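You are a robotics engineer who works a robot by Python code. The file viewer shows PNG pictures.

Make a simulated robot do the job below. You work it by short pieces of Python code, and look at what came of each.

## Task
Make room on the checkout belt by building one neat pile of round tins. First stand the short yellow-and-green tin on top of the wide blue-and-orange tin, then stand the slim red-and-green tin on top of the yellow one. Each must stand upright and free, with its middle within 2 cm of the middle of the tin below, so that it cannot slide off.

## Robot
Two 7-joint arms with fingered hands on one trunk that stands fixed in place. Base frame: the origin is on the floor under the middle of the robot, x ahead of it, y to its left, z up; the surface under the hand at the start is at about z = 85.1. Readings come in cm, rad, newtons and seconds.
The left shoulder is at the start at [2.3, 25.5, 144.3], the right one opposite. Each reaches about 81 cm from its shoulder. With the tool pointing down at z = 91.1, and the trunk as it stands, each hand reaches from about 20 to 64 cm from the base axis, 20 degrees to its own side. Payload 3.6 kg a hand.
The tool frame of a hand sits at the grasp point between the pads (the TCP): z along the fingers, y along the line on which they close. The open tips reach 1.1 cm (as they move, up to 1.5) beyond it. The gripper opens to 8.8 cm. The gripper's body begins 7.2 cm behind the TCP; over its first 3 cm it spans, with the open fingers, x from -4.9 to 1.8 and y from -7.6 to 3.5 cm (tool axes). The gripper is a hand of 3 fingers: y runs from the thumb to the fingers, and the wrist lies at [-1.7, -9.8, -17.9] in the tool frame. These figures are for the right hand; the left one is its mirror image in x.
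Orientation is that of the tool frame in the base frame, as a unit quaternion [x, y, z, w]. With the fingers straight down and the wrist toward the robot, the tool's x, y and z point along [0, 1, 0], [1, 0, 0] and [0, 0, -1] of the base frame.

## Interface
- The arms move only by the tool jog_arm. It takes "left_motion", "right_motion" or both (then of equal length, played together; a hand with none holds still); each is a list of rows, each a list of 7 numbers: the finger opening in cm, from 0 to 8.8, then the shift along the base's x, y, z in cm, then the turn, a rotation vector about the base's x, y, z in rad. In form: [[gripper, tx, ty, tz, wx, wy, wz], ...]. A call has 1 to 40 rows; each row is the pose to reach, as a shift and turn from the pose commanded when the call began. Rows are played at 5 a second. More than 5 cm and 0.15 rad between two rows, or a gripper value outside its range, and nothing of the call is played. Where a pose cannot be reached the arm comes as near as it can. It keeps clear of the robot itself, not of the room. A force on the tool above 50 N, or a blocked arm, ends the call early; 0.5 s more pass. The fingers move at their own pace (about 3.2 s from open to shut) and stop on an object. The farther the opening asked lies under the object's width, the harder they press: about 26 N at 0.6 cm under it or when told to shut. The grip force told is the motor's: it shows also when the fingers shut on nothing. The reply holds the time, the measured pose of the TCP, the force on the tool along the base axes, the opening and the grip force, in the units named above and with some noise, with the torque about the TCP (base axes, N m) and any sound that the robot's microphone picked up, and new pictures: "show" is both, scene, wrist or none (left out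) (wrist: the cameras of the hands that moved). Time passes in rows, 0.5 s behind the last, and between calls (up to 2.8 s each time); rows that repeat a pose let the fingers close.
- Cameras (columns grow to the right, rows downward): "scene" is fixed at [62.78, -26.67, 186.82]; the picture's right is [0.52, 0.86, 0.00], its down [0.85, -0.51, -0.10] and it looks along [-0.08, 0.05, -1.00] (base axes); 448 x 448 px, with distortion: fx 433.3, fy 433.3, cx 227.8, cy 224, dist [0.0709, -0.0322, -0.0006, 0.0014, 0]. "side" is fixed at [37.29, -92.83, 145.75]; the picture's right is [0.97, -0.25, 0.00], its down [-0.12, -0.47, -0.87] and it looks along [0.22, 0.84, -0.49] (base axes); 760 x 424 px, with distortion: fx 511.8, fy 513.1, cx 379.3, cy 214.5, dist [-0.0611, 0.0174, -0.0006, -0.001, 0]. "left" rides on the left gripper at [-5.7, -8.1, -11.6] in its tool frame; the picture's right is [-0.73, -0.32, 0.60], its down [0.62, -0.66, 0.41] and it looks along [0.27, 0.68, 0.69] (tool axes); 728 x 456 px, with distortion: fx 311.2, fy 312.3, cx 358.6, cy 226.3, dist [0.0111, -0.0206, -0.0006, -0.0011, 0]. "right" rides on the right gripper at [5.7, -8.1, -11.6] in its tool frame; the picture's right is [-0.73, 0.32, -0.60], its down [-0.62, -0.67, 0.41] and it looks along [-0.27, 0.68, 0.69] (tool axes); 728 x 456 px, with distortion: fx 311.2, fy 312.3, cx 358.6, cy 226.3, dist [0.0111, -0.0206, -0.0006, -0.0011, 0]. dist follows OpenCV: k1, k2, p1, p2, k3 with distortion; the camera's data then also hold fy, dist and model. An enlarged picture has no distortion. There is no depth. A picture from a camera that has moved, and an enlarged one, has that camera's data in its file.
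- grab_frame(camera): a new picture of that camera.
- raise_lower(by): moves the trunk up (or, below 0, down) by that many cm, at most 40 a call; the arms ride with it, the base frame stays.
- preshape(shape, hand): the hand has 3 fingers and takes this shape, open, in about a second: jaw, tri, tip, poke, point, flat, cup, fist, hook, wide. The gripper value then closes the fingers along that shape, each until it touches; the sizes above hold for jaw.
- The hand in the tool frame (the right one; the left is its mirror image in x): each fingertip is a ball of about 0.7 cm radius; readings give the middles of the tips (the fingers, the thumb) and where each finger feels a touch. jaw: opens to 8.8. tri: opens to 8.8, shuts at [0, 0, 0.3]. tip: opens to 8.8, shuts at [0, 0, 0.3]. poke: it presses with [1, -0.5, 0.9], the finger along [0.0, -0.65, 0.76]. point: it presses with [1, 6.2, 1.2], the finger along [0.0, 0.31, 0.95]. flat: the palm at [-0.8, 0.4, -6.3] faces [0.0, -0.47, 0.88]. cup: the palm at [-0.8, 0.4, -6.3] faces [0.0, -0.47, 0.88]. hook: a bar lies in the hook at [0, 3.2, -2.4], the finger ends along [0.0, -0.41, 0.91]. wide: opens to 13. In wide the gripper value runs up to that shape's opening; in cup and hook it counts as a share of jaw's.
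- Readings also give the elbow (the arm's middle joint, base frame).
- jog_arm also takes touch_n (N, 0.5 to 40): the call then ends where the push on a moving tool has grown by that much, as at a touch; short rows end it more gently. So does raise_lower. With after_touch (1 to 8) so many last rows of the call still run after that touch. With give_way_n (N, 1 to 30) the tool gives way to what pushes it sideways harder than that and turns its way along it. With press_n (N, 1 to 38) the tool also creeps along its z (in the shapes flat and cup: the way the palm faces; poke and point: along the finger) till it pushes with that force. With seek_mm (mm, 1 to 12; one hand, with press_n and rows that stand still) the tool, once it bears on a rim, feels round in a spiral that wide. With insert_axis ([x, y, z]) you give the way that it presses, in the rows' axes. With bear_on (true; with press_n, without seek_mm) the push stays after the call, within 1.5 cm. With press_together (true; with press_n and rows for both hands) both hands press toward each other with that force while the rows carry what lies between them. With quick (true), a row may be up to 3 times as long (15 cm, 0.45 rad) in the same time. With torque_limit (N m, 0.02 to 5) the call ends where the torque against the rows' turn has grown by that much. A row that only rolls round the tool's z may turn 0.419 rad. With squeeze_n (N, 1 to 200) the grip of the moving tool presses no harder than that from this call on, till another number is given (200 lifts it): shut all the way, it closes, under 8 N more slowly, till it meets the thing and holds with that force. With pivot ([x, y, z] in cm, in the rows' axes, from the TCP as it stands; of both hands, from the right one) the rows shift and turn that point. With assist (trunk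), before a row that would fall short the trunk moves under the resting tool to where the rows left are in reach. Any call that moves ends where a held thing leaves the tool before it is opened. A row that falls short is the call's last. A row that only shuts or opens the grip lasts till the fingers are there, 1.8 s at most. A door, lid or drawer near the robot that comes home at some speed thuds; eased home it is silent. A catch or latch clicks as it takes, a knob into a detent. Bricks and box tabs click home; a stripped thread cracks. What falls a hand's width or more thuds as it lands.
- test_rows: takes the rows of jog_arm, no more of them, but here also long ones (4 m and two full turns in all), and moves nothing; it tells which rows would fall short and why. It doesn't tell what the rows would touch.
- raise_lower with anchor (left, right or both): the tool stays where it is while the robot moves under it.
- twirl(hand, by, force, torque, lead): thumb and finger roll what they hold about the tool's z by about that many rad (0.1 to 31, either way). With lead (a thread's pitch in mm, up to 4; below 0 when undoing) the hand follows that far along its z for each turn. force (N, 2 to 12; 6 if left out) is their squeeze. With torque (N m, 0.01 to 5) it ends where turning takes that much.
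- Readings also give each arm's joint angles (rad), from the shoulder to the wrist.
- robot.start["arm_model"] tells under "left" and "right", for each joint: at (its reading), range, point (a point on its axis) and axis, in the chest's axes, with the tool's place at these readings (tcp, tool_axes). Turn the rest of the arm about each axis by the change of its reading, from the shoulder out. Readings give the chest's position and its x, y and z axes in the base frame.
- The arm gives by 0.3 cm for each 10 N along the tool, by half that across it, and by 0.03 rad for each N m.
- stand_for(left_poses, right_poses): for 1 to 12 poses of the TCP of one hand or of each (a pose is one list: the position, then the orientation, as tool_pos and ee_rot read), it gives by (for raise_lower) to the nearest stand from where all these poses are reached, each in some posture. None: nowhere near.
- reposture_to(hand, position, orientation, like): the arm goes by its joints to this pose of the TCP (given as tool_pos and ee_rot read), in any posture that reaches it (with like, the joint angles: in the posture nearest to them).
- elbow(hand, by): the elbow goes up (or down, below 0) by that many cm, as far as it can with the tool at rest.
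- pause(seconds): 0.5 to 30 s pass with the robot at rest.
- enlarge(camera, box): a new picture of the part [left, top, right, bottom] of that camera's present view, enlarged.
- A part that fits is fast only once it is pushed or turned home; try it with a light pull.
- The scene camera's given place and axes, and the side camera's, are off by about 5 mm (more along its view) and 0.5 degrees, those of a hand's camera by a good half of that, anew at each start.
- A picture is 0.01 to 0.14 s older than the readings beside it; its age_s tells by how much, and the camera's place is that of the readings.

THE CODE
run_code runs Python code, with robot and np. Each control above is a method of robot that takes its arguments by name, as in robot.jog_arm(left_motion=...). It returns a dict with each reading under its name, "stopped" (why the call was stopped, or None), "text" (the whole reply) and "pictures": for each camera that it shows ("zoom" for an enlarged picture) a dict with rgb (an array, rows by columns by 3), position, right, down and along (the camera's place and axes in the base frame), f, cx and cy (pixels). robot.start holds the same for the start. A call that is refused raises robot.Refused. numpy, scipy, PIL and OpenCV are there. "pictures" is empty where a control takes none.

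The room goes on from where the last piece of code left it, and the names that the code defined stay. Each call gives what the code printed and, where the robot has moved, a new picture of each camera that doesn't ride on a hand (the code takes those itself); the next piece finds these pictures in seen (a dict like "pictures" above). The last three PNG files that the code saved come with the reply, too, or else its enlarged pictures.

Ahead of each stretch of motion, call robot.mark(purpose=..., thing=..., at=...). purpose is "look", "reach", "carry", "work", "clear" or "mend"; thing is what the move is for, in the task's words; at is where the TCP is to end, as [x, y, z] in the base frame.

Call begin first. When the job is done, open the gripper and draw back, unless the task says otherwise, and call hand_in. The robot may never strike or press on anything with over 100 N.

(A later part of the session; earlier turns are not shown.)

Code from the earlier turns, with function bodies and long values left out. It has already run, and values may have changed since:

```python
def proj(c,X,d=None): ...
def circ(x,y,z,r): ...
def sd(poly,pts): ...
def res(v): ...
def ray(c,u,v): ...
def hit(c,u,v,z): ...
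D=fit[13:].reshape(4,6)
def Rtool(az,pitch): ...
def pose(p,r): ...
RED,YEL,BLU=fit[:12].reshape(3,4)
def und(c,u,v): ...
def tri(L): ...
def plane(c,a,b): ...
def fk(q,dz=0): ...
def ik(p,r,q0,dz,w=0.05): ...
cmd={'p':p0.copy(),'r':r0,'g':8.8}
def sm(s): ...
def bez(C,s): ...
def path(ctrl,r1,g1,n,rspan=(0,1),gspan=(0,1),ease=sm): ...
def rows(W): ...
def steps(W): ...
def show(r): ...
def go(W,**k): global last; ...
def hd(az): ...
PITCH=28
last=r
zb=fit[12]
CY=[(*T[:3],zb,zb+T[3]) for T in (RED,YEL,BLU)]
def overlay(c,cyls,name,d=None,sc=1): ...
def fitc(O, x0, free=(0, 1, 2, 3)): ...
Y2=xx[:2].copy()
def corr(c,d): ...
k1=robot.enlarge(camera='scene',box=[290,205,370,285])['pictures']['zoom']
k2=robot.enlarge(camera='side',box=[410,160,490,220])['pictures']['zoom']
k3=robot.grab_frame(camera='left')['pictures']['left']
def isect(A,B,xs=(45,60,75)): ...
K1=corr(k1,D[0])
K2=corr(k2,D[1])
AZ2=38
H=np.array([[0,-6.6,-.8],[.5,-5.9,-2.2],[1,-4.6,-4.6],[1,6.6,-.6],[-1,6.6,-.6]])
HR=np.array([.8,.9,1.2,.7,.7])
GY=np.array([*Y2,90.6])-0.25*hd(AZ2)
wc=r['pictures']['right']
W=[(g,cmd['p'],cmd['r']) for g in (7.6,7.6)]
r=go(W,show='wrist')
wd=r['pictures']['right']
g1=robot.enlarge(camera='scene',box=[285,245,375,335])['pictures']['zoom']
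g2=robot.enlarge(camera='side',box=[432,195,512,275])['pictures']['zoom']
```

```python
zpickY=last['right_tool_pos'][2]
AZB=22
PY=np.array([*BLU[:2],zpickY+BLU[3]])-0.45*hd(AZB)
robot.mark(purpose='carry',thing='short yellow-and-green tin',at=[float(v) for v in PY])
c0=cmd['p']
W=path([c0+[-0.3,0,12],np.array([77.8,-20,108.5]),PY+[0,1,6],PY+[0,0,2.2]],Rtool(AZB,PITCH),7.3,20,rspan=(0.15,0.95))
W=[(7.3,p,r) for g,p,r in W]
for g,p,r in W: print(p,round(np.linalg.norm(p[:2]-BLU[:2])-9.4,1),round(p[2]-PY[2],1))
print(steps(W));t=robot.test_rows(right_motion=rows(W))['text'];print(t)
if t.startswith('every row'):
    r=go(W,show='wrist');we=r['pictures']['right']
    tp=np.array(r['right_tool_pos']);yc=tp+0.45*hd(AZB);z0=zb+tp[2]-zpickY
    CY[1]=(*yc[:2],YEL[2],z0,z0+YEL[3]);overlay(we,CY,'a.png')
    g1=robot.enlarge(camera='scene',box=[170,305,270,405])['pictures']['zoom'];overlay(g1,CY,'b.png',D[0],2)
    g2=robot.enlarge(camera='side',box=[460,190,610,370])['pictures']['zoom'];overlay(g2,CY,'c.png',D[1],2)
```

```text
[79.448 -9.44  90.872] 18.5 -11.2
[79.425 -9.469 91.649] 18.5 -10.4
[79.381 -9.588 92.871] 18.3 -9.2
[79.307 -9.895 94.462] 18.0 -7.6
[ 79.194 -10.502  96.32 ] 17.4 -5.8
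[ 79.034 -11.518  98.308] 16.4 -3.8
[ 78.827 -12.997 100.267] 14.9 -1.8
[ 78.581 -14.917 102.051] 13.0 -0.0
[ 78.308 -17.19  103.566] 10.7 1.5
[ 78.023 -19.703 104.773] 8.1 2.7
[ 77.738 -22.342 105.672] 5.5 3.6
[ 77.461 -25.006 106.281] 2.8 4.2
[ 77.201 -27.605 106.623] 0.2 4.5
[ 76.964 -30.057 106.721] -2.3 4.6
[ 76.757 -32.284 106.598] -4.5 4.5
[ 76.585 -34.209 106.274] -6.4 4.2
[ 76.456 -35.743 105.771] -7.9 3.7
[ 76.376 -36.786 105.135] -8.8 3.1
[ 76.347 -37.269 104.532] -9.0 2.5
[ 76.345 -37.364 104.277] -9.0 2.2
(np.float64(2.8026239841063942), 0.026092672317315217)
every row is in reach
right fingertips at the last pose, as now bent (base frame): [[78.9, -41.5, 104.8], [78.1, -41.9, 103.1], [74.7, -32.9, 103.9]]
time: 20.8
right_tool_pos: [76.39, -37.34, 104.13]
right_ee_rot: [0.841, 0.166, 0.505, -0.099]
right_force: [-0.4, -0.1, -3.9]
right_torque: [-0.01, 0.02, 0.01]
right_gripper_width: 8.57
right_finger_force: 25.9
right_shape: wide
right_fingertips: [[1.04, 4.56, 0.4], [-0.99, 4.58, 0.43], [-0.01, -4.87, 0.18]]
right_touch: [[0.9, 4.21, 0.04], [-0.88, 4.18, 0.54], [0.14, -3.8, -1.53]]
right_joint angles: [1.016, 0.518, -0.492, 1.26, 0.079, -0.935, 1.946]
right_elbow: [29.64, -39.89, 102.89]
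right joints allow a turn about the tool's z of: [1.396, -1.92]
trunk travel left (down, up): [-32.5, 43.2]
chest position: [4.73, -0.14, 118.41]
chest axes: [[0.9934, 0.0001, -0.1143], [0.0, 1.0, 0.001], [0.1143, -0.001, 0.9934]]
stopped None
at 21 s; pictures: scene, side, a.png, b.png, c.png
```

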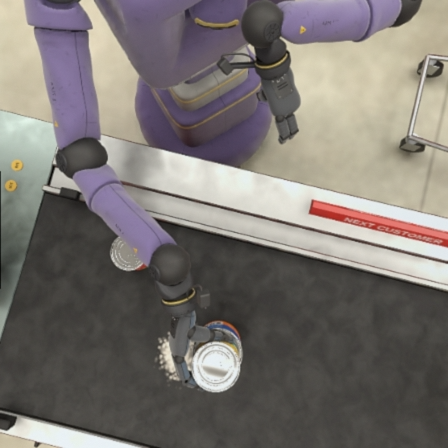

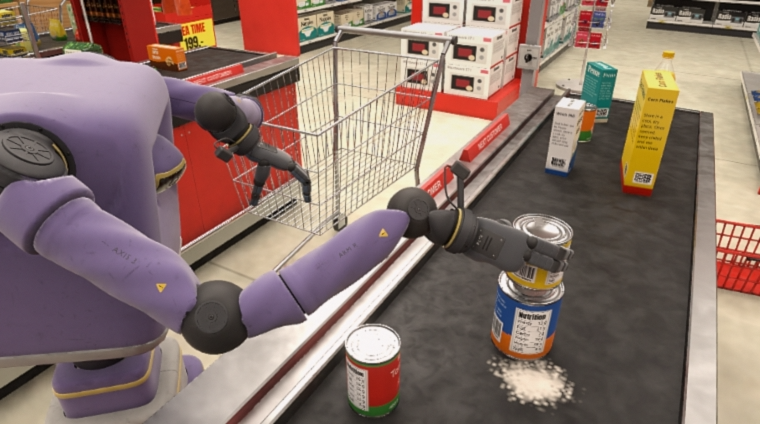

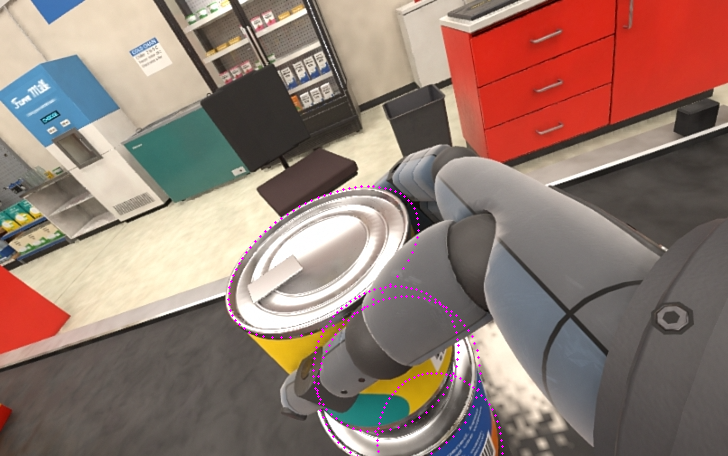

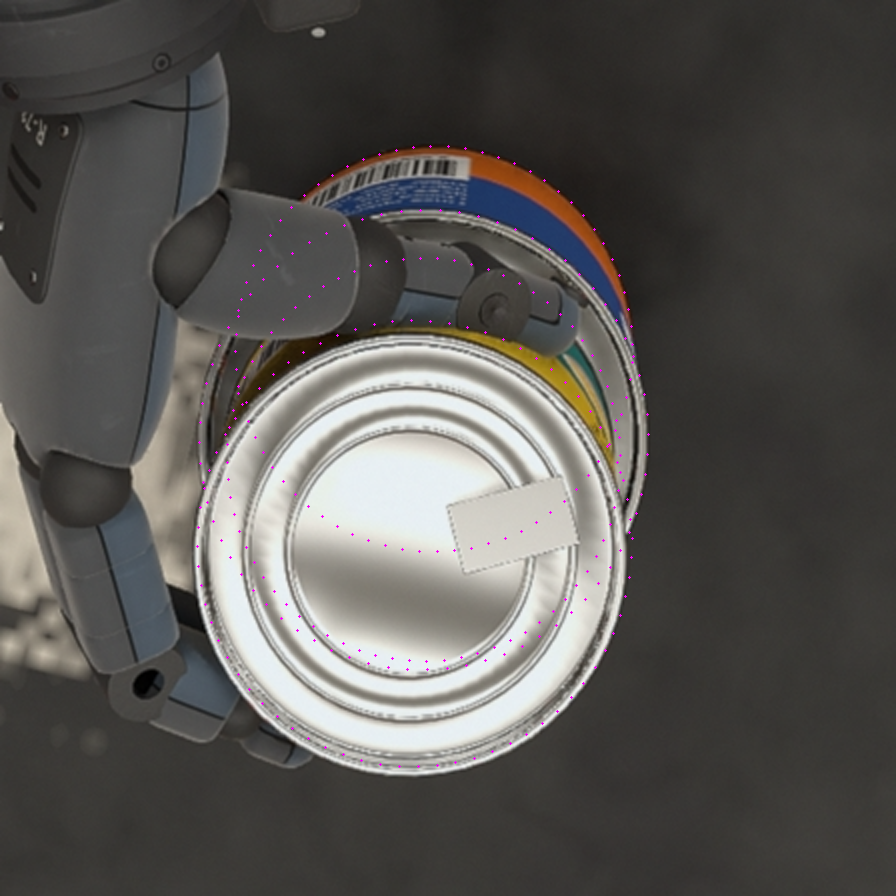

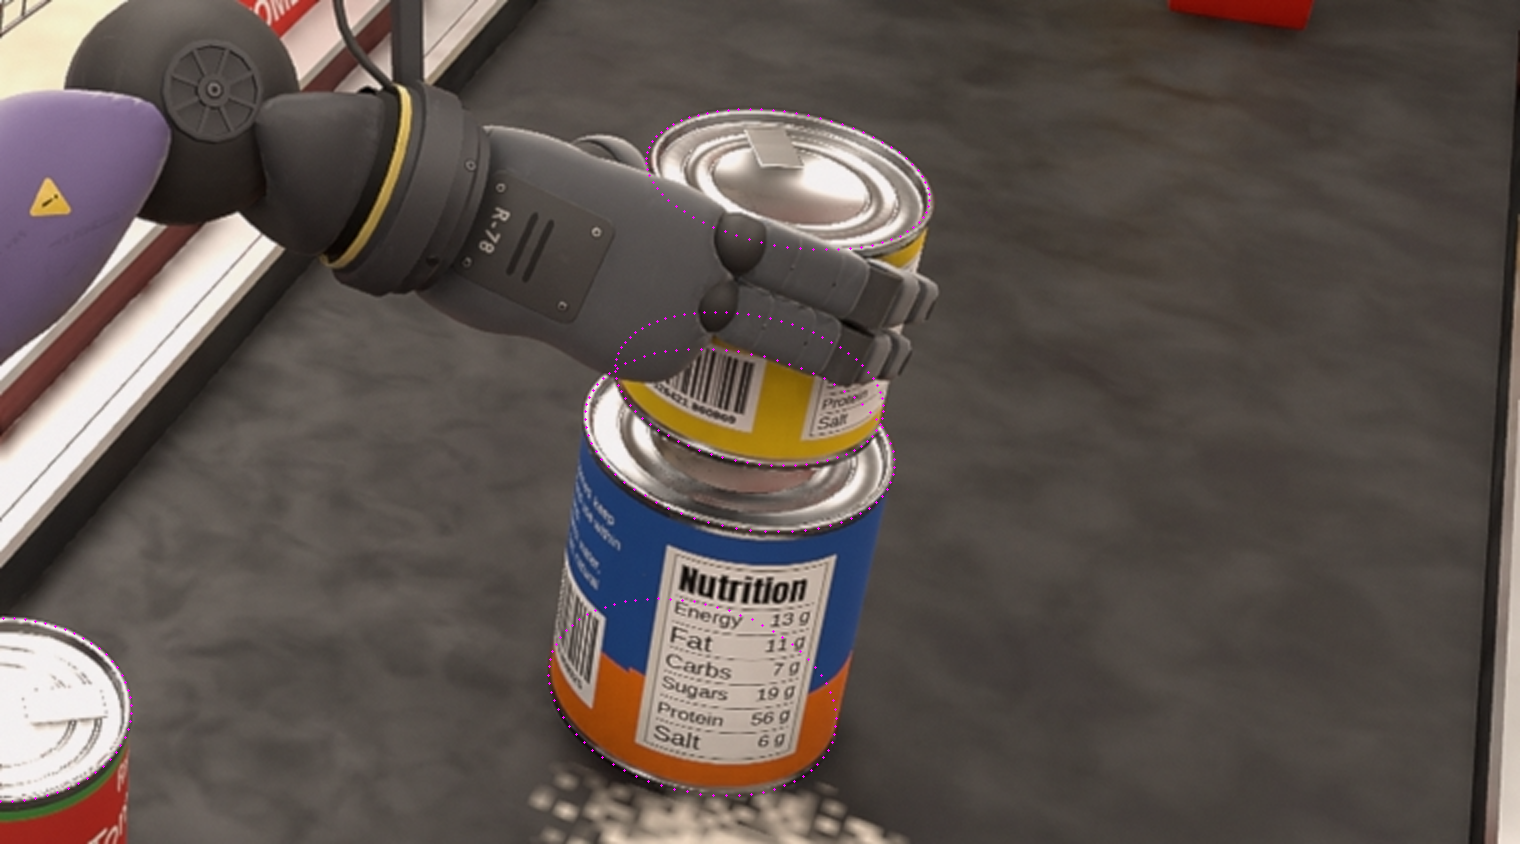

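```python
c0=cmd['p'].copy();dxy=np.array([-0.12,0.04,0])
W=[(7.3,c0+dxy*min(1,d/1.2)+[0,0,-d],cmd['r']) for d in (0.4,0.85,1.3,1.65,1.9,2.1,2.3,2.5,2.7)]
r=go(W,touch_n=3.0)
g2=robot.enlarge(camera='side',box=[460,190,610,370])['pictures']['zoom']
CY[1]=(*BLU[:2],YEL[2],zb+BLU[3],zb+BLU[3]+YEL[3]);overlay(g2,CY,'c.png',D[1],2)
```

```text
time: 22.7
right_tool_pos: [76.23, -37.35, 102.22]
right_ee_rot: [0.841, 0.167, 0.506, -0.098]
right_force: [0.6, 0.7, -1.0]
right_torque: [-0.12, -0.08, 0.0]
right_gripper_width: 8.54
right_finger_force: 26.5
right_shape: wide
right_fingertips: [[0.97, 4.47, 0.39], [-0.99, 4.58, 0.43], [0.09, -4.92, 0.19]]
right_touch: [[0.92, 4.21, 0.16], [-0.93, 4.1, 0.48], [0.35, -3.91, -1.5]]
right_joint angles: [0.981, 0.511, -0.485, 1.253, 0.047, -0.902, 1.963]
right_elbow: [28.88, -39.45, 102.38]
right joints allow a turn about the tool's z of: [1.396, -1.745]
trunk travel left (down, up): [-32.5, 43.2]
chest position: [4.7, -0.14, 118.41]
chest axes: [[0.9935, 0.0001, -0.114], [0.0, 1.0, 0.001], [0.114, -0.001, 0.9935]]
stopped in row 7 (right hand): the force on the tool changed by as much as was asked; the commanded pose now lies on the row's line, as far along as the tool got
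stopped stopped in row 7 (right hand): the force on the tool changed by as much as was asked; the commanded pose now lies on the row's line, as far along as the tool got
at 23 s; pictures: scene, side, c.png
```

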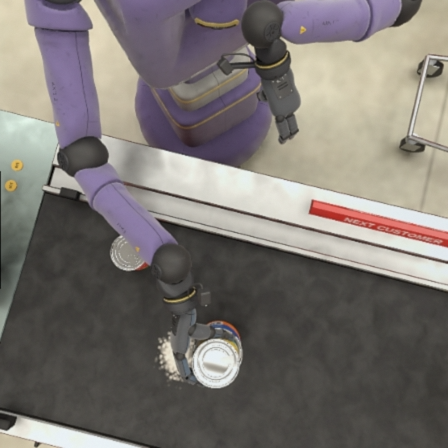

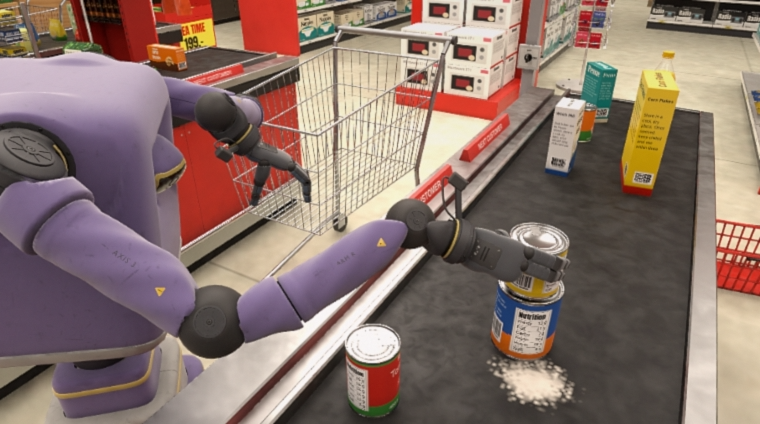

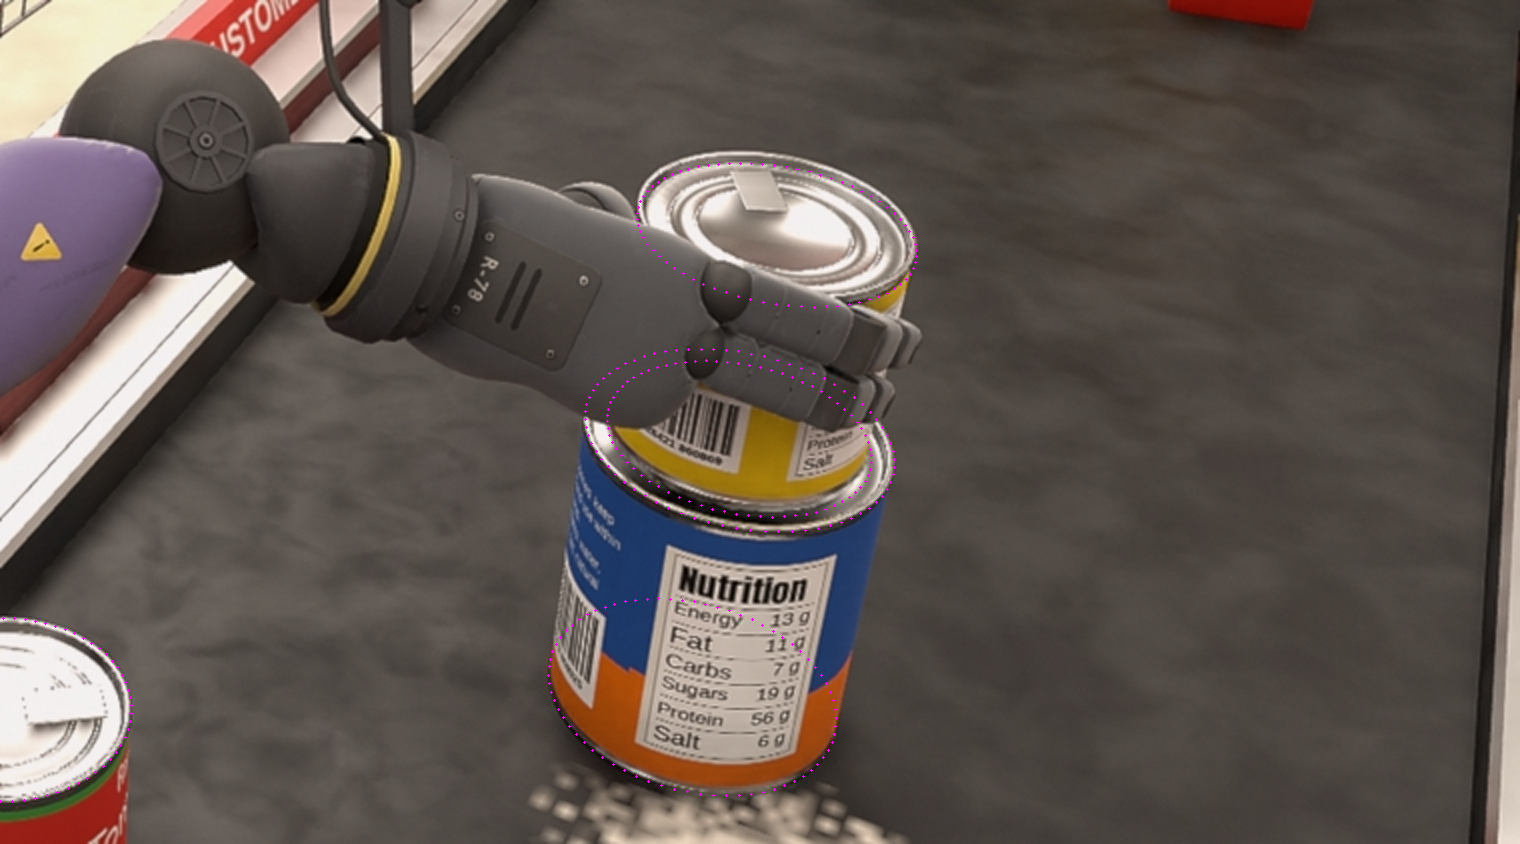

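```python
zplaceY=last['right_tool_pos'][2]
cmd.update(p=np.array([*(c0+dxy)[:2],zplaceY]),r=Rtool(AZB,PITCH),g=11.8)
E=cmd['p']-11*hd(AZB)+[0,0,2.0]
robot.mark(purpose='clear',thing='short yellow-and-green tin',at=[float(v) for v in E])
W=[(11.8,cmd['p'],cmd['r'])]+path([E],cmd['r'],11.8,7)
print(steps(W));t=robot.test_rows(right_motion=rows(W))['text'];print(t)
if t.startswith('every row'):
    r=go(W,show='wrist');wf=r['pictures']['right'];overlay(wf,CY,'a.png')
    g1=robot.enlarge(camera='scene',box=[170,305,270,405])['pictures']['zoom'];overlay(g1,CY,'b.png',D[0],2)
    g2=robot.enlarge(camera='side',box=[320,200,620,424])['pictures']['zoom'];overlay(g2,CY,'c.png',D[1],2)
```

```text
(np.float64(2.379489247193643), 0.0)
every row is in reach
right fingertips at the last pose, as now bent (base frame): [[68.5, -45.4, 105.1], [67.7, -45.9, 103.3], [64.5, -36.9, 104.3]]
time: 25.6
right_tool_pos: [66.08, -41.5, 104.46]
right_ee_rot: [0.841, 0.165, 0.505, -0.099]
right_force: [-0.2, -0.6, 0.5]
right_torque: [0.0, 0.0, 0.0]
right_gripper_width: 11.69
right_finger_force: 0.0
right_shape: wide
right_fingertips: [[1.06, 6.57, -0.61], [-1.04, 6.64, -0.61], [0.09, -6.78, -0.9]]
right_joint angles: [0.696, 0.794, -0.337, 1.752, 0.194, -1.08, 2.007]
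right_elbow: [21.02, -47.0, 100.83]
right joints allow a turn about the tool's z of: [2.269, -6.283]
trunk travel left (down, up): [-32.5, 43.2]
chest position: [4.71, -0.09, 118.26]
chest axes: [[0.9935, 0.0001, -0.1139], [0.0, 1.0, 0.0011], [0.1139, -0.0011, 0.9935]]
stopped None
at 26 s; pictures: scene, side, a.png, b.png, c.png
```

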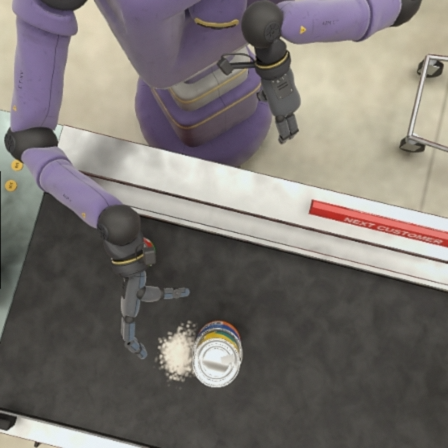

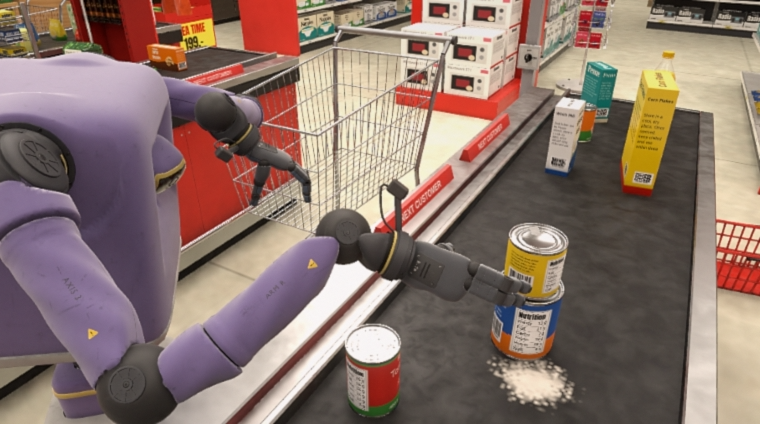

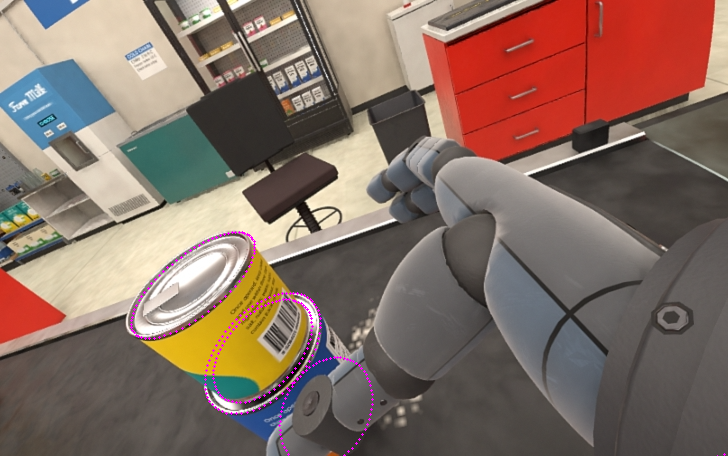

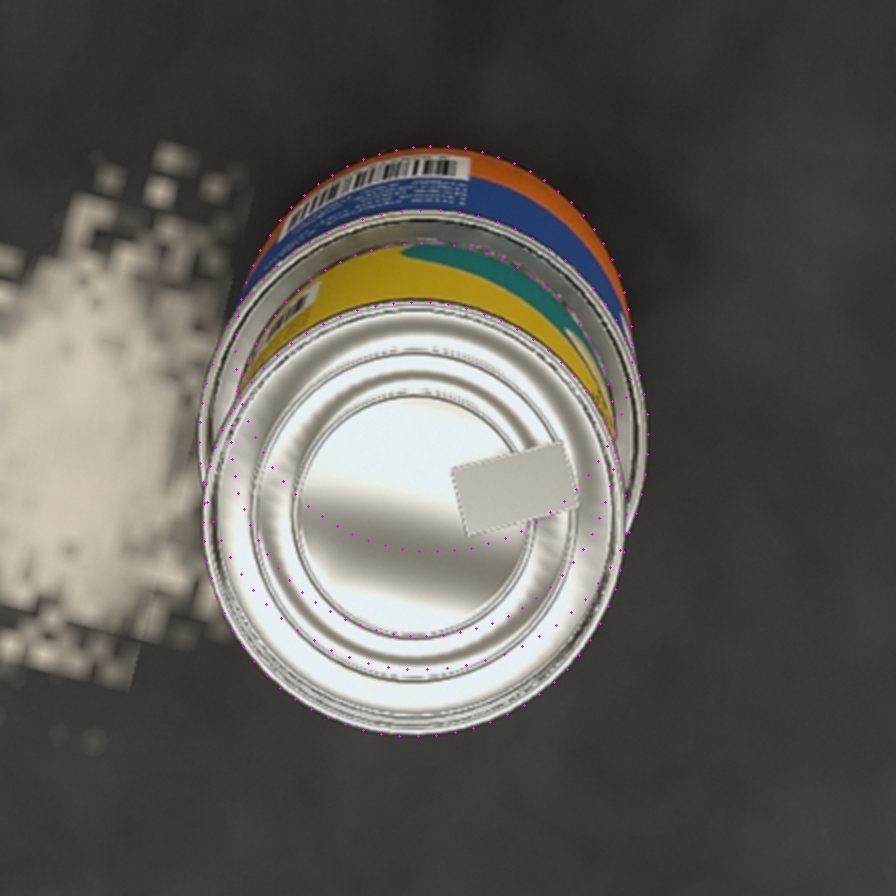

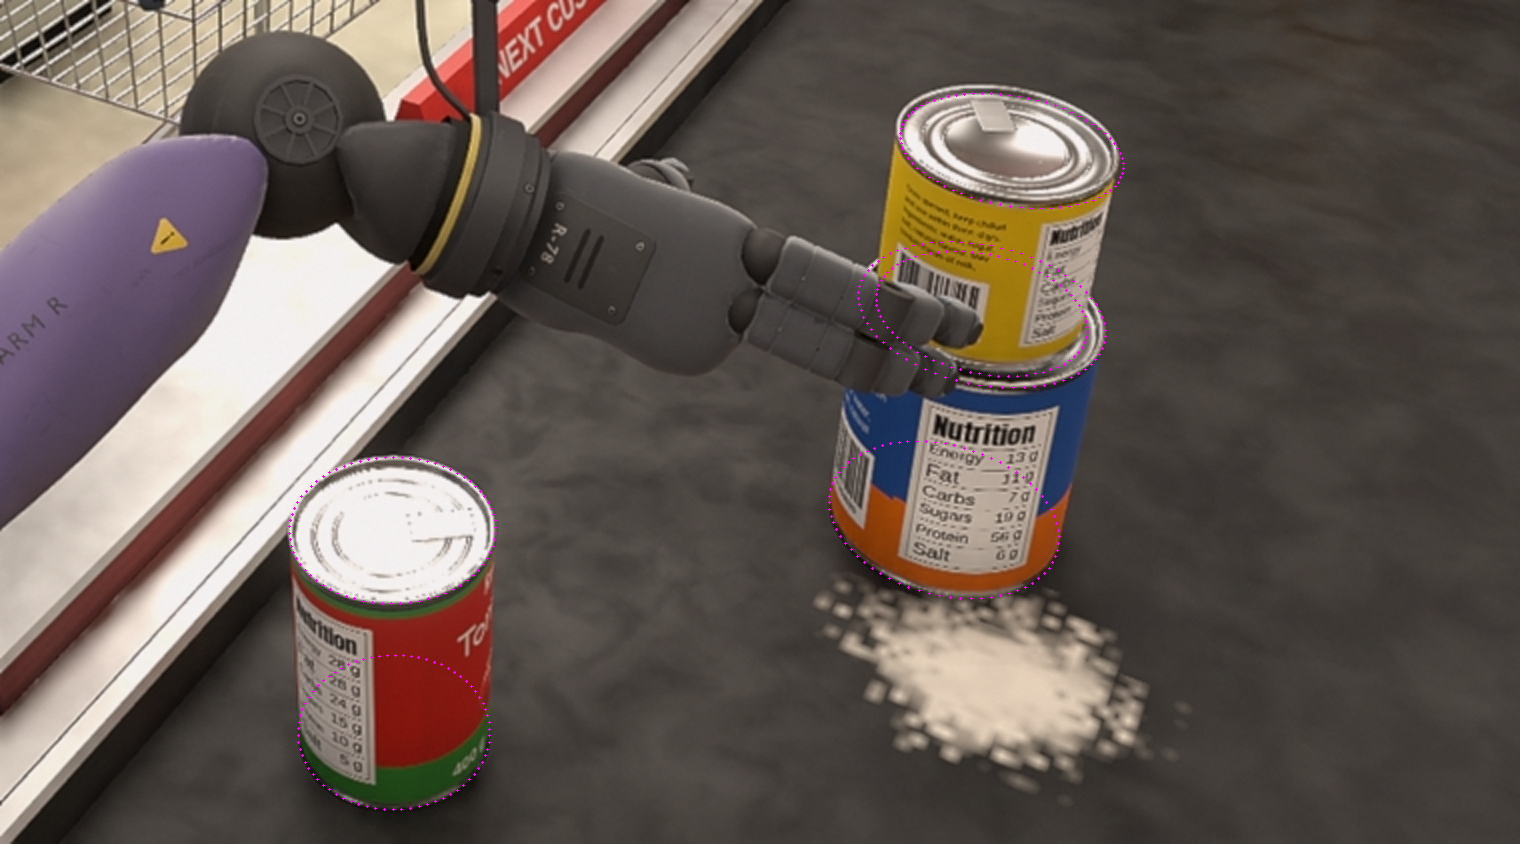

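```python
AZR=22
GR=np.array([*RED[:2],92.5])-0.15*hd(AZR)
H=np.array([[0,-6.6,-.8],[.5,-5.9,-2.2],[1,-4.6,-4.6],[1.15,-3.2,-6.5],[1,6.6,-.6],[-1,6.6,-.6],[1,5.8,-3.5],[-1,5.8,-3.5],[1,2.6,-6.4],[-1,2.6,-6.4],[-3.6,1.8,-6.8],[-3.6,-1,-8.2],[0.6,0,-7.8],[-1.5,0,-7.8],[-1.7,-5.5,-12.3]])
HR=np.array([.8,.9,1.2,1.5,.7,.7,.9,.9,1.1,1.1,1.3,1.3,1.3,1.3,3.8])
def clear(p,r,cy):
    X=p+r.apply(H);a=np.linalg.norm(X[:,:2]-cy[:2],axis=1)-cy[2];b=X[:,2]-cy[4]
    d=np.where((a>0)&(b>0),np.hypot(a,b),np.maximum(a,b))-HR;return round(d.min(),2),int(d.argmin())
W=path([GR+[3,-0.3,10.5],GR-6*hd(AZR)+[0,0,10.5],GR-3*hd(AZR)+[0,0,3],GR],Rtool(AZR,PITCH),11.0,16,gspan=(0.85,1))
q=np.array(last['right_joint angles'])
for g,p,r in W:
    q,e=ik(p,r,q,0);print(p,clear(p,r,CY[0]),q,round(e,2),fk(q)[2][3])
print(steps(W));t=robot.test_rows(right_motion=rows(W))['text'];print(t)
```

```text
[ 65.722 -41.475 104.192] (np.float64(8.1), 11) [ 0.684  0.793 -0.335  1.75   0.185 -1.073  2.016] 0.0 [ 20.965 -46.902 100.703]
[ 64.865 -41.564 104.116] (np.float64(7.74), 11) [ 0.654  0.811 -0.32   1.786  0.188 -1.081  2.028] 0.0 [ 20.216 -47.344 100.647]
[ 63.534 -41.708 104.   ] (np.float64(7.32), 11) [ 0.605  0.84  -0.296  1.84   0.193 -1.091  2.048] 0.0 [ 19.035 -48.019 100.617]
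[ 61.808 -41.905 103.848] (np.float64(6.96), 10) [ 0.538  0.877 -0.26   1.907  0.199 -1.102  2.075] 0.0 [ 17.467 -48.867 100.678]
[ 59.769 -42.152 103.655] (np.float64(6.38), 10) [ 0.451  0.921 -0.21   1.982  0.206 -1.108  2.108] 0.0 [ 15.557 -49.818 100.882]
[ 57.5   -42.443 103.402] (np.float64(5.99), 10) [ 0.341  0.965 -0.141  2.061  0.21  -1.109  2.145] 0.0 [ 13.346 -50.773 101.237]
[ 55.085 -42.768 103.047] (np.float64(5.68), 10) [ 0.204  1.002 -0.047  2.139  0.209 -1.102  2.179] 0.0 [ 10.888 -51.558 101.613]
[ 52.625 -43.107 102.51 ] (np.float64(5.53), 10) [ 0.046  1.012  0.073  2.211  0.202 -1.086  2.196] 0.0 [  8.243 -51.914 101.679]
[ 50.261 -43.428 101.645] (np.float64(5.28), 0) [-0.111  0.986  0.193  2.272  0.187 -1.059  2.191] 0.0 [  5.507 -51.684 101.24 ]
[ 48.305 -43.647 100.195] (np.float64(4.36), 0) [-0.236  0.938  0.271  2.308  0.153 -1.016  2.181] 0.0 [  2.982 -50.975 100.492]
[ 47.407 -43.622  98.114] (np.float64(3.31), 0) [-0.292  0.887  0.271  2.302  0.094 -0.963  2.18 ] 0.0 [  1.494 -50.033  99.531]
[ 47.606 -43.375  96.089] (np.float64(2.63), 0) [-0.281  0.846  0.222  2.265  0.034 -0.922  2.182] 0.0 [  1.302 -49.135  98.445]
[ 48.246 -43.063  94.501] (np.float64(2.08), 1) [-0.247  0.814  0.168  2.221 -0.012 -0.895  2.182] 0.0 [  1.71  -48.372  97.463]
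[ 48.931 -42.773  93.383] (np.float64(1.45), 2) [-0.212  0.79   0.125  2.183 -0.043 -0.878  2.18 ] 0.0 [  2.256 -47.778  96.707]
[ 49.446 -42.564  92.721] (np.float64(1.06), 2) [-0.187  0.775  0.098  2.158 -0.061 -0.869  2.178] 0.0 [  2.699 -47.393  96.232]
[ 49.643 -42.484  92.5  ] (np.float64(0.92), 2) [-0.177  0.77   0.088  2.149 -0.067 -0.866  2.177] 0.0 [  2.873 -47.258  96.068]
(np.float64(2.5409311351445463), 0.0)
every row is in reach
right fingertips at the last pose, as now bent (base frame): [[52.1, -48.7, 93.8], [51.3, -49.1, 92.0], [46.5, -36.6, 93.0]]
at 26 s; pictures: scene, side
```

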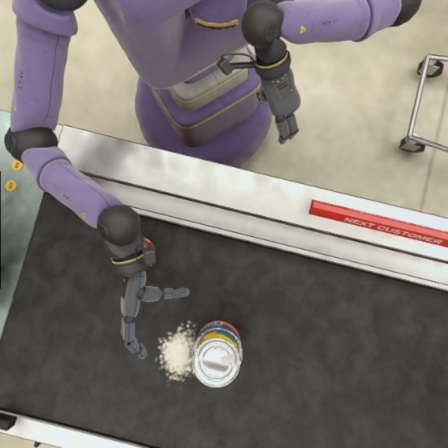

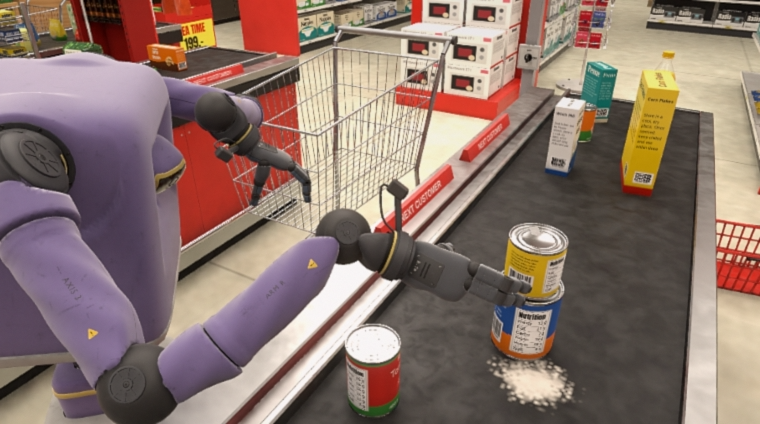

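```python
robot.mark(purpose='reach',thing='slim red-and-green tin',at=[float(v) for v in GR])
r=go(W,show='wrist');wg=r['pictures']['right'];overlay(wg,CY,'a.png')
g1=robot.enlarge(camera='scene',box=[80,200,180,300])['pictures']['zoom'];overlay(g1,CY,'b.png',D[0],2)
```

```text
time: 29.8
right_tool_pos: [49.73, -42.59, 92.71]
right_ee_rot: [0.841, 0.165, 0.505, -0.099]
right_force: [-0.4, 0.3, -0.1]
right_torque: [-0.01, -0.01, -0.02]
right_gripper_width: 11.05
right_finger_force: 0.1
right_shape: wide
right_fingertips: [[0.94, 6.15, -0.32], [-0.91, 6.21, -0.29], [0.01, -6.16, -0.52]]
right_joint angles: [-0.187, 0.836, 0.059, 2.159, -0.084, -0.874, 2.257]
right_elbow: [2.99, -48.52, 97.37]
right joints allow a turn about the tool's z of: [1.92, -5.76]
trunk travel left (down, up): [-32.5, 43.2]
chest position: [4.52, -0.16, 118.33]
chest axes: [[0.9937, 0.0002, -0.1125], [0.0, 1.0, 0.0012], [0.1125, -0.0012, 0.9937]]
stopped None
at 30 s; pictures: scene, side, a.png, b.png
```

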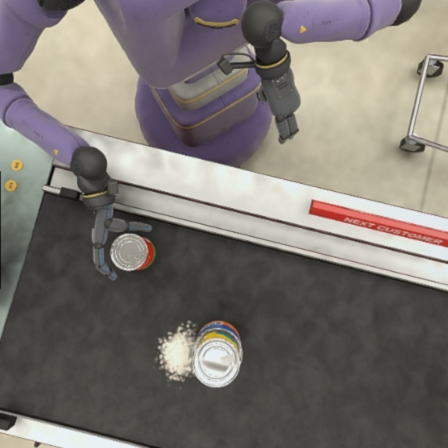

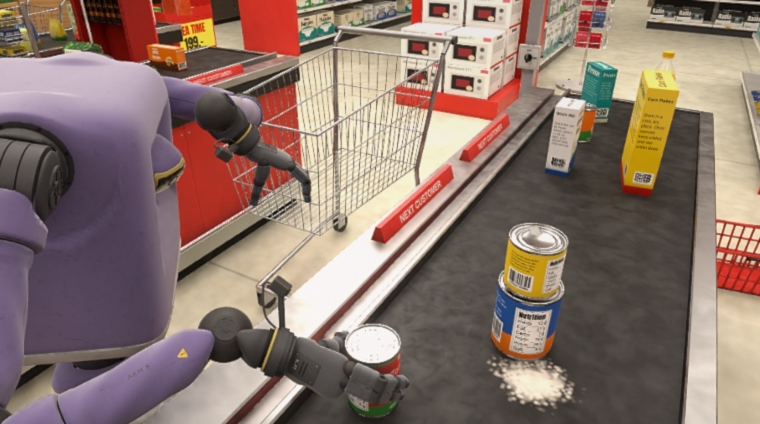

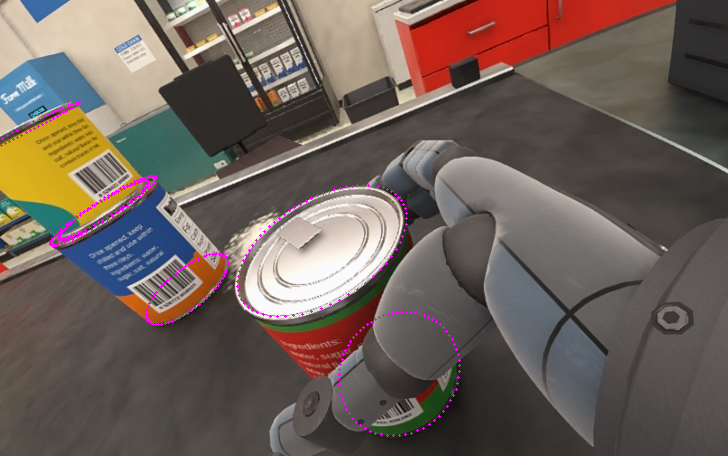

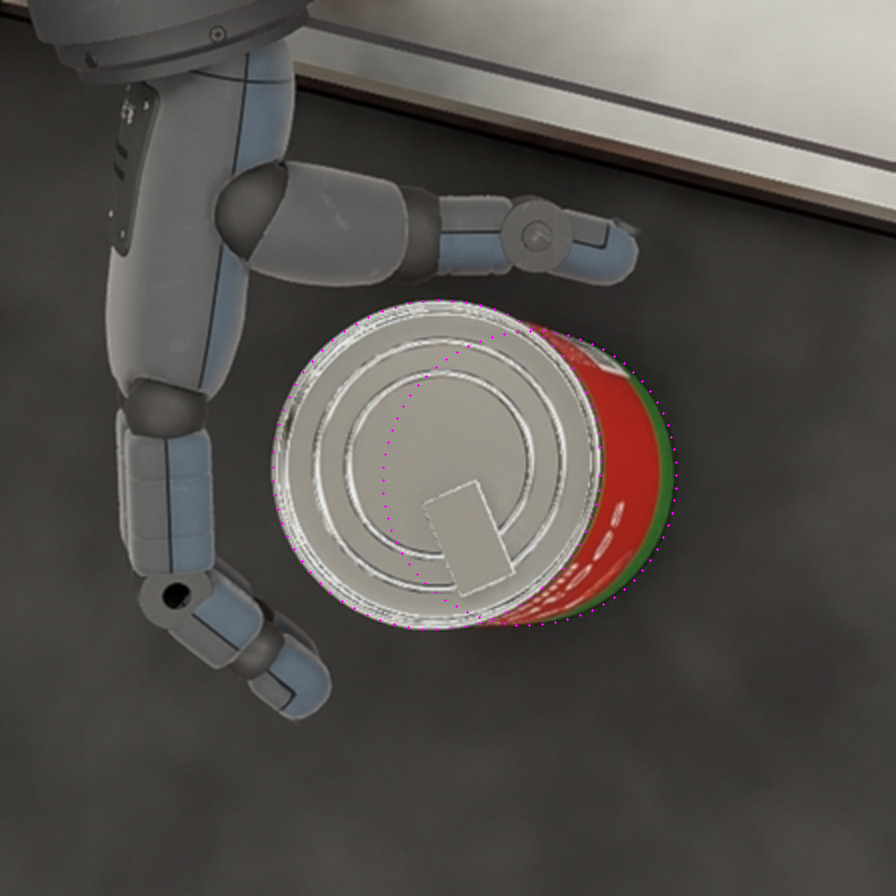

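```python
W=[(g,cmd['p'],cmd['r']) for g in (6.3,6.3)]
r=go(W,show='wrist');wh=r['pictures']['right'];overlay(wh,CY,'a.png')
g1=robot.enlarge(camera='scene',box=[80,200,180,300])['pictures']['zoom'];overlay(g1,CY,'b.png',D[0],2)
```

```text
time: 31.5
right_tool_pos: [49.7, -42.63, 92.75]
right_ee_rot: [0.841, 0.167, 0.505, -0.099]
right_force: [-0.6, -1.8, 0.6]
right_mean force: [-0.07, -0.45, 0.3]
right_torque: [-0.07, -0.01, 0.04]
right_gripper_width: 7.02
right_finger_force: 26.4
right_shape: wide
right_fingertips: [[0.98, 3.9, 0.31], [-0.96, 3.89, 0.35], [0.06, -4.5, 0.29]]
right_touch: [[0.92, 3.53, 0.25], [-0.89, 3.48, 0.41], [0.12, -3.61, -1.62]]
right_joint angles: [-0.188, 0.836, 0.061, 2.159, -0.084, -0.873, 2.257]
right_elbow: [2.99, -48.52, 97.37]
right joints allow a turn about the tool's z of: [1.92, -5.76]
trunk travel left (down, up): [-32.5, 43.2]
chest position: [4.5, -0.18, 118.33]
chest axes: [[0.9937, 0.0001, -0.1123], [0.0001, 1.0, 0.0013], [0.1123, -0.0013, 0.9937]]
stopped None
at 32 s; pictures: scene, side, a.png, b.png
```

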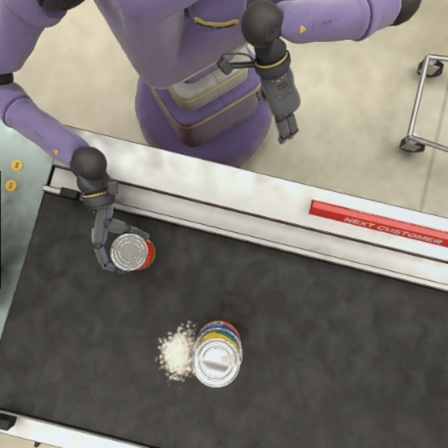

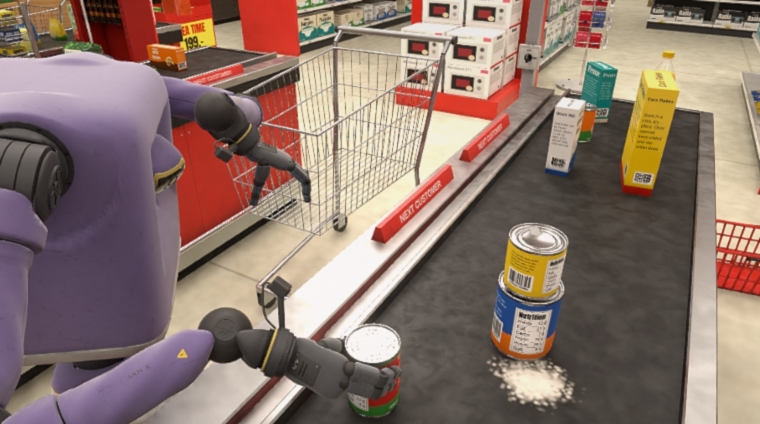

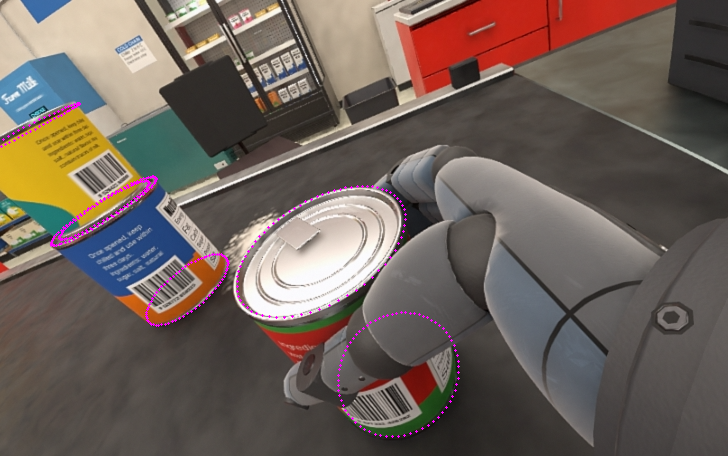

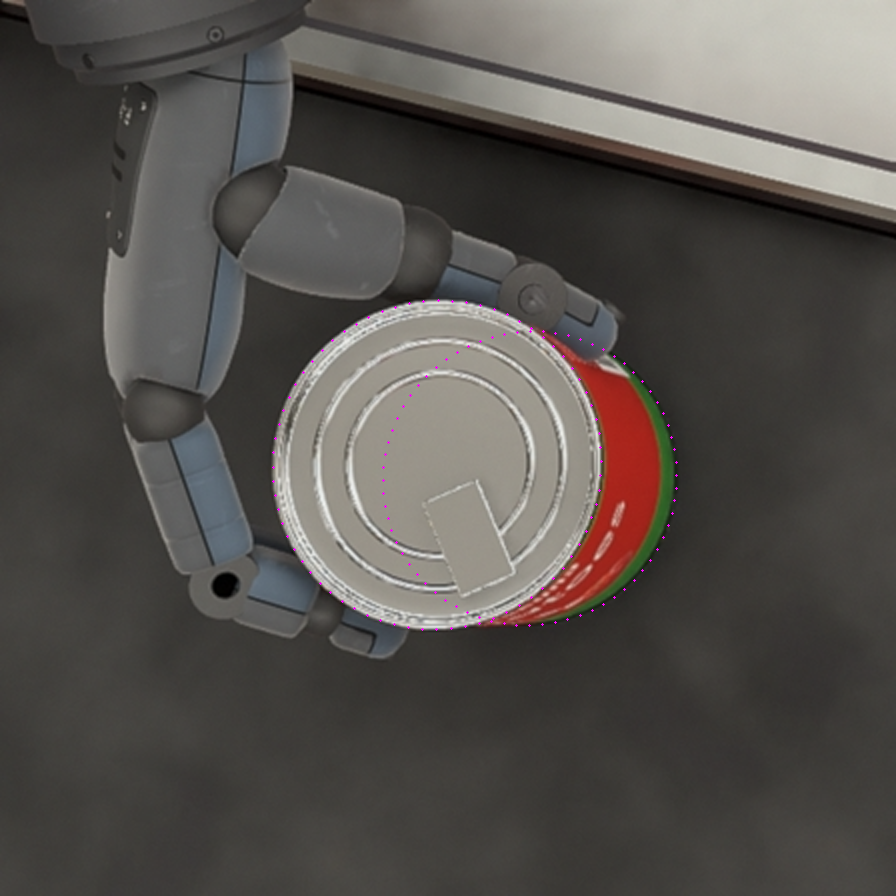

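```python
tp=np.array(last['right_tool_pos']);zpickR=tp[2];off=np.r_[RED[:2]-tp[:2],0]
PR=np.array([*BLU[:2],zpickR+11.7+8.2])-off
robot.mark(purpose='carry',thing='slim red-and-green tin',at=[float(v) for v in PR])
c0=cmd['p']
W=path([c0+[0.3,0,15],np.array([60,-40.5,120]),PR+[-1,-0.2,6],PR+[0,0,2.2]],Rtool(AZB,PITCH),6.3,21)
for g,p,r in W: print(p,round(np.linalg.norm(p[:2]-BLU[:2])-8.2,1),round(p[2]-PR[2],1))
print(steps(W));t=robot.test_rows(right_motion=rows(W))['text'];print(t)
okc=all(p[2]-PR[2]>1.5 or np.linalg.norm(p[:2]-BLU[:2])-8.2>3 for g,p,r in W);print(okc)
if t.startswith('every row') and okc:
    r=go(W,show='wrist');we=r['pictures']['right']
    tp=np.array(r['right_tool_pos']);yc=tp+off;z0=zb+tp[2]-zpickR
    CY[0]=(*yc[:2],RED[2],z0,z0+RED[3]);overlay(we,CY,'a.png')
    g1=robot.enlarge(camera='scene',box=[160,310,280,430])['pictures']['zoom'];overlay(g1,CY,'b.png',D[0],2)
    g2=robot.enlarge(camera='side',box=[460,120,630,370])['pictures']['zoom'];overlay(g2,CY,'c.png',D[1],2)
```

```text
[ 49.65  -42.484  92.782] 19.4 -19.9
[ 49.684 -42.48   93.59 ] 19.4 -19.1
[ 49.783 -42.465  94.866] 19.3 -17.8
[ 49.998 -42.429  96.547] 19.1 -16.1
[ 50.388 -42.359  98.564] 18.7 -14.1
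[ 51.016 -42.243 100.837] 18.0 -11.8
[ 51.934 -42.071 103.273] 17.1 -9.4
[ 53.183 -41.835 105.772] 15.8 -6.9
[ 54.779 -41.532 108.224] 14.2 -4.4
[ 56.714 -41.165 110.52 ] 12.2 -2.1
[ 58.945 -40.742 112.559] 10.0 -0.1
[ 61.4   -40.276 114.263] 7.5 1.6
[ 63.985 -39.788 115.579] 4.8 2.9
[ 66.591 -39.296 116.484] 2.2 3.8
[ 69.107 -38.822 116.984] -0.4 4.3
[ 71.423 -38.387 117.107] -2.7 4.5
[ 73.43  -38.01  116.895] -4.8 4.2
[ 75.024 -37.711 116.408] -6.4 3.8
[ 76.093 -37.51  115.743] -7.5 3.1
[ 76.582 -37.417 115.113] -7.9 2.5
[ 76.68  -37.397 114.85 ] -8.0 2.2
(np.float64(3.0520156357108337), 0.0)
every row is in reach
right fingertips at the last pose, as now bent (base frame): [[79.0, -40.8, 115.7], [78.1, -41.2, 113.9], [75.3, -33.2, 114.8]]
True
time: 36.7
right_tool_pos: [76.82, -37.47, 114.95]
right_ee_rot: [0.841, 0.165, 0.506, -0.099]
right_force: [-0.2, 0.2, -4.5]
right_torque: [0.0, -0.02, -0.01]
right_gripper_width: 7.02
right_finger_force: 26.3
right_shape: wide
right_fingertips: [[0.98, 3.9, 0.31], [-0.96, 3.89, 0.35], [0.06, -4.5, 0.29]]
right_touch: [[0.92, 3.53, 0.17], [-0.89, 3.49, 0.4], [0.22, -3.6, -1.61]]
right_joint angles: [1.232, 0.525, -0.503, 1.262, 0.199, -1.115, 1.831]
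right_elbow: [32.25, -40.19, 108.36]
right joints allow a turn about the tool's z of: [1.222, -2.094]
trunk travel left (down, up): [-32.5, 43.2]
chest position: [4.79, -0.22, 118.15]
chest axes: [[0.9934, 0.0001, -0.1146], [0.0, 1.0, 0.0011], [0.1146, -0.0011, 0.9934]]
stopped None
at 37 s; pictures: scene, side, a.png, b.png, c.png
```

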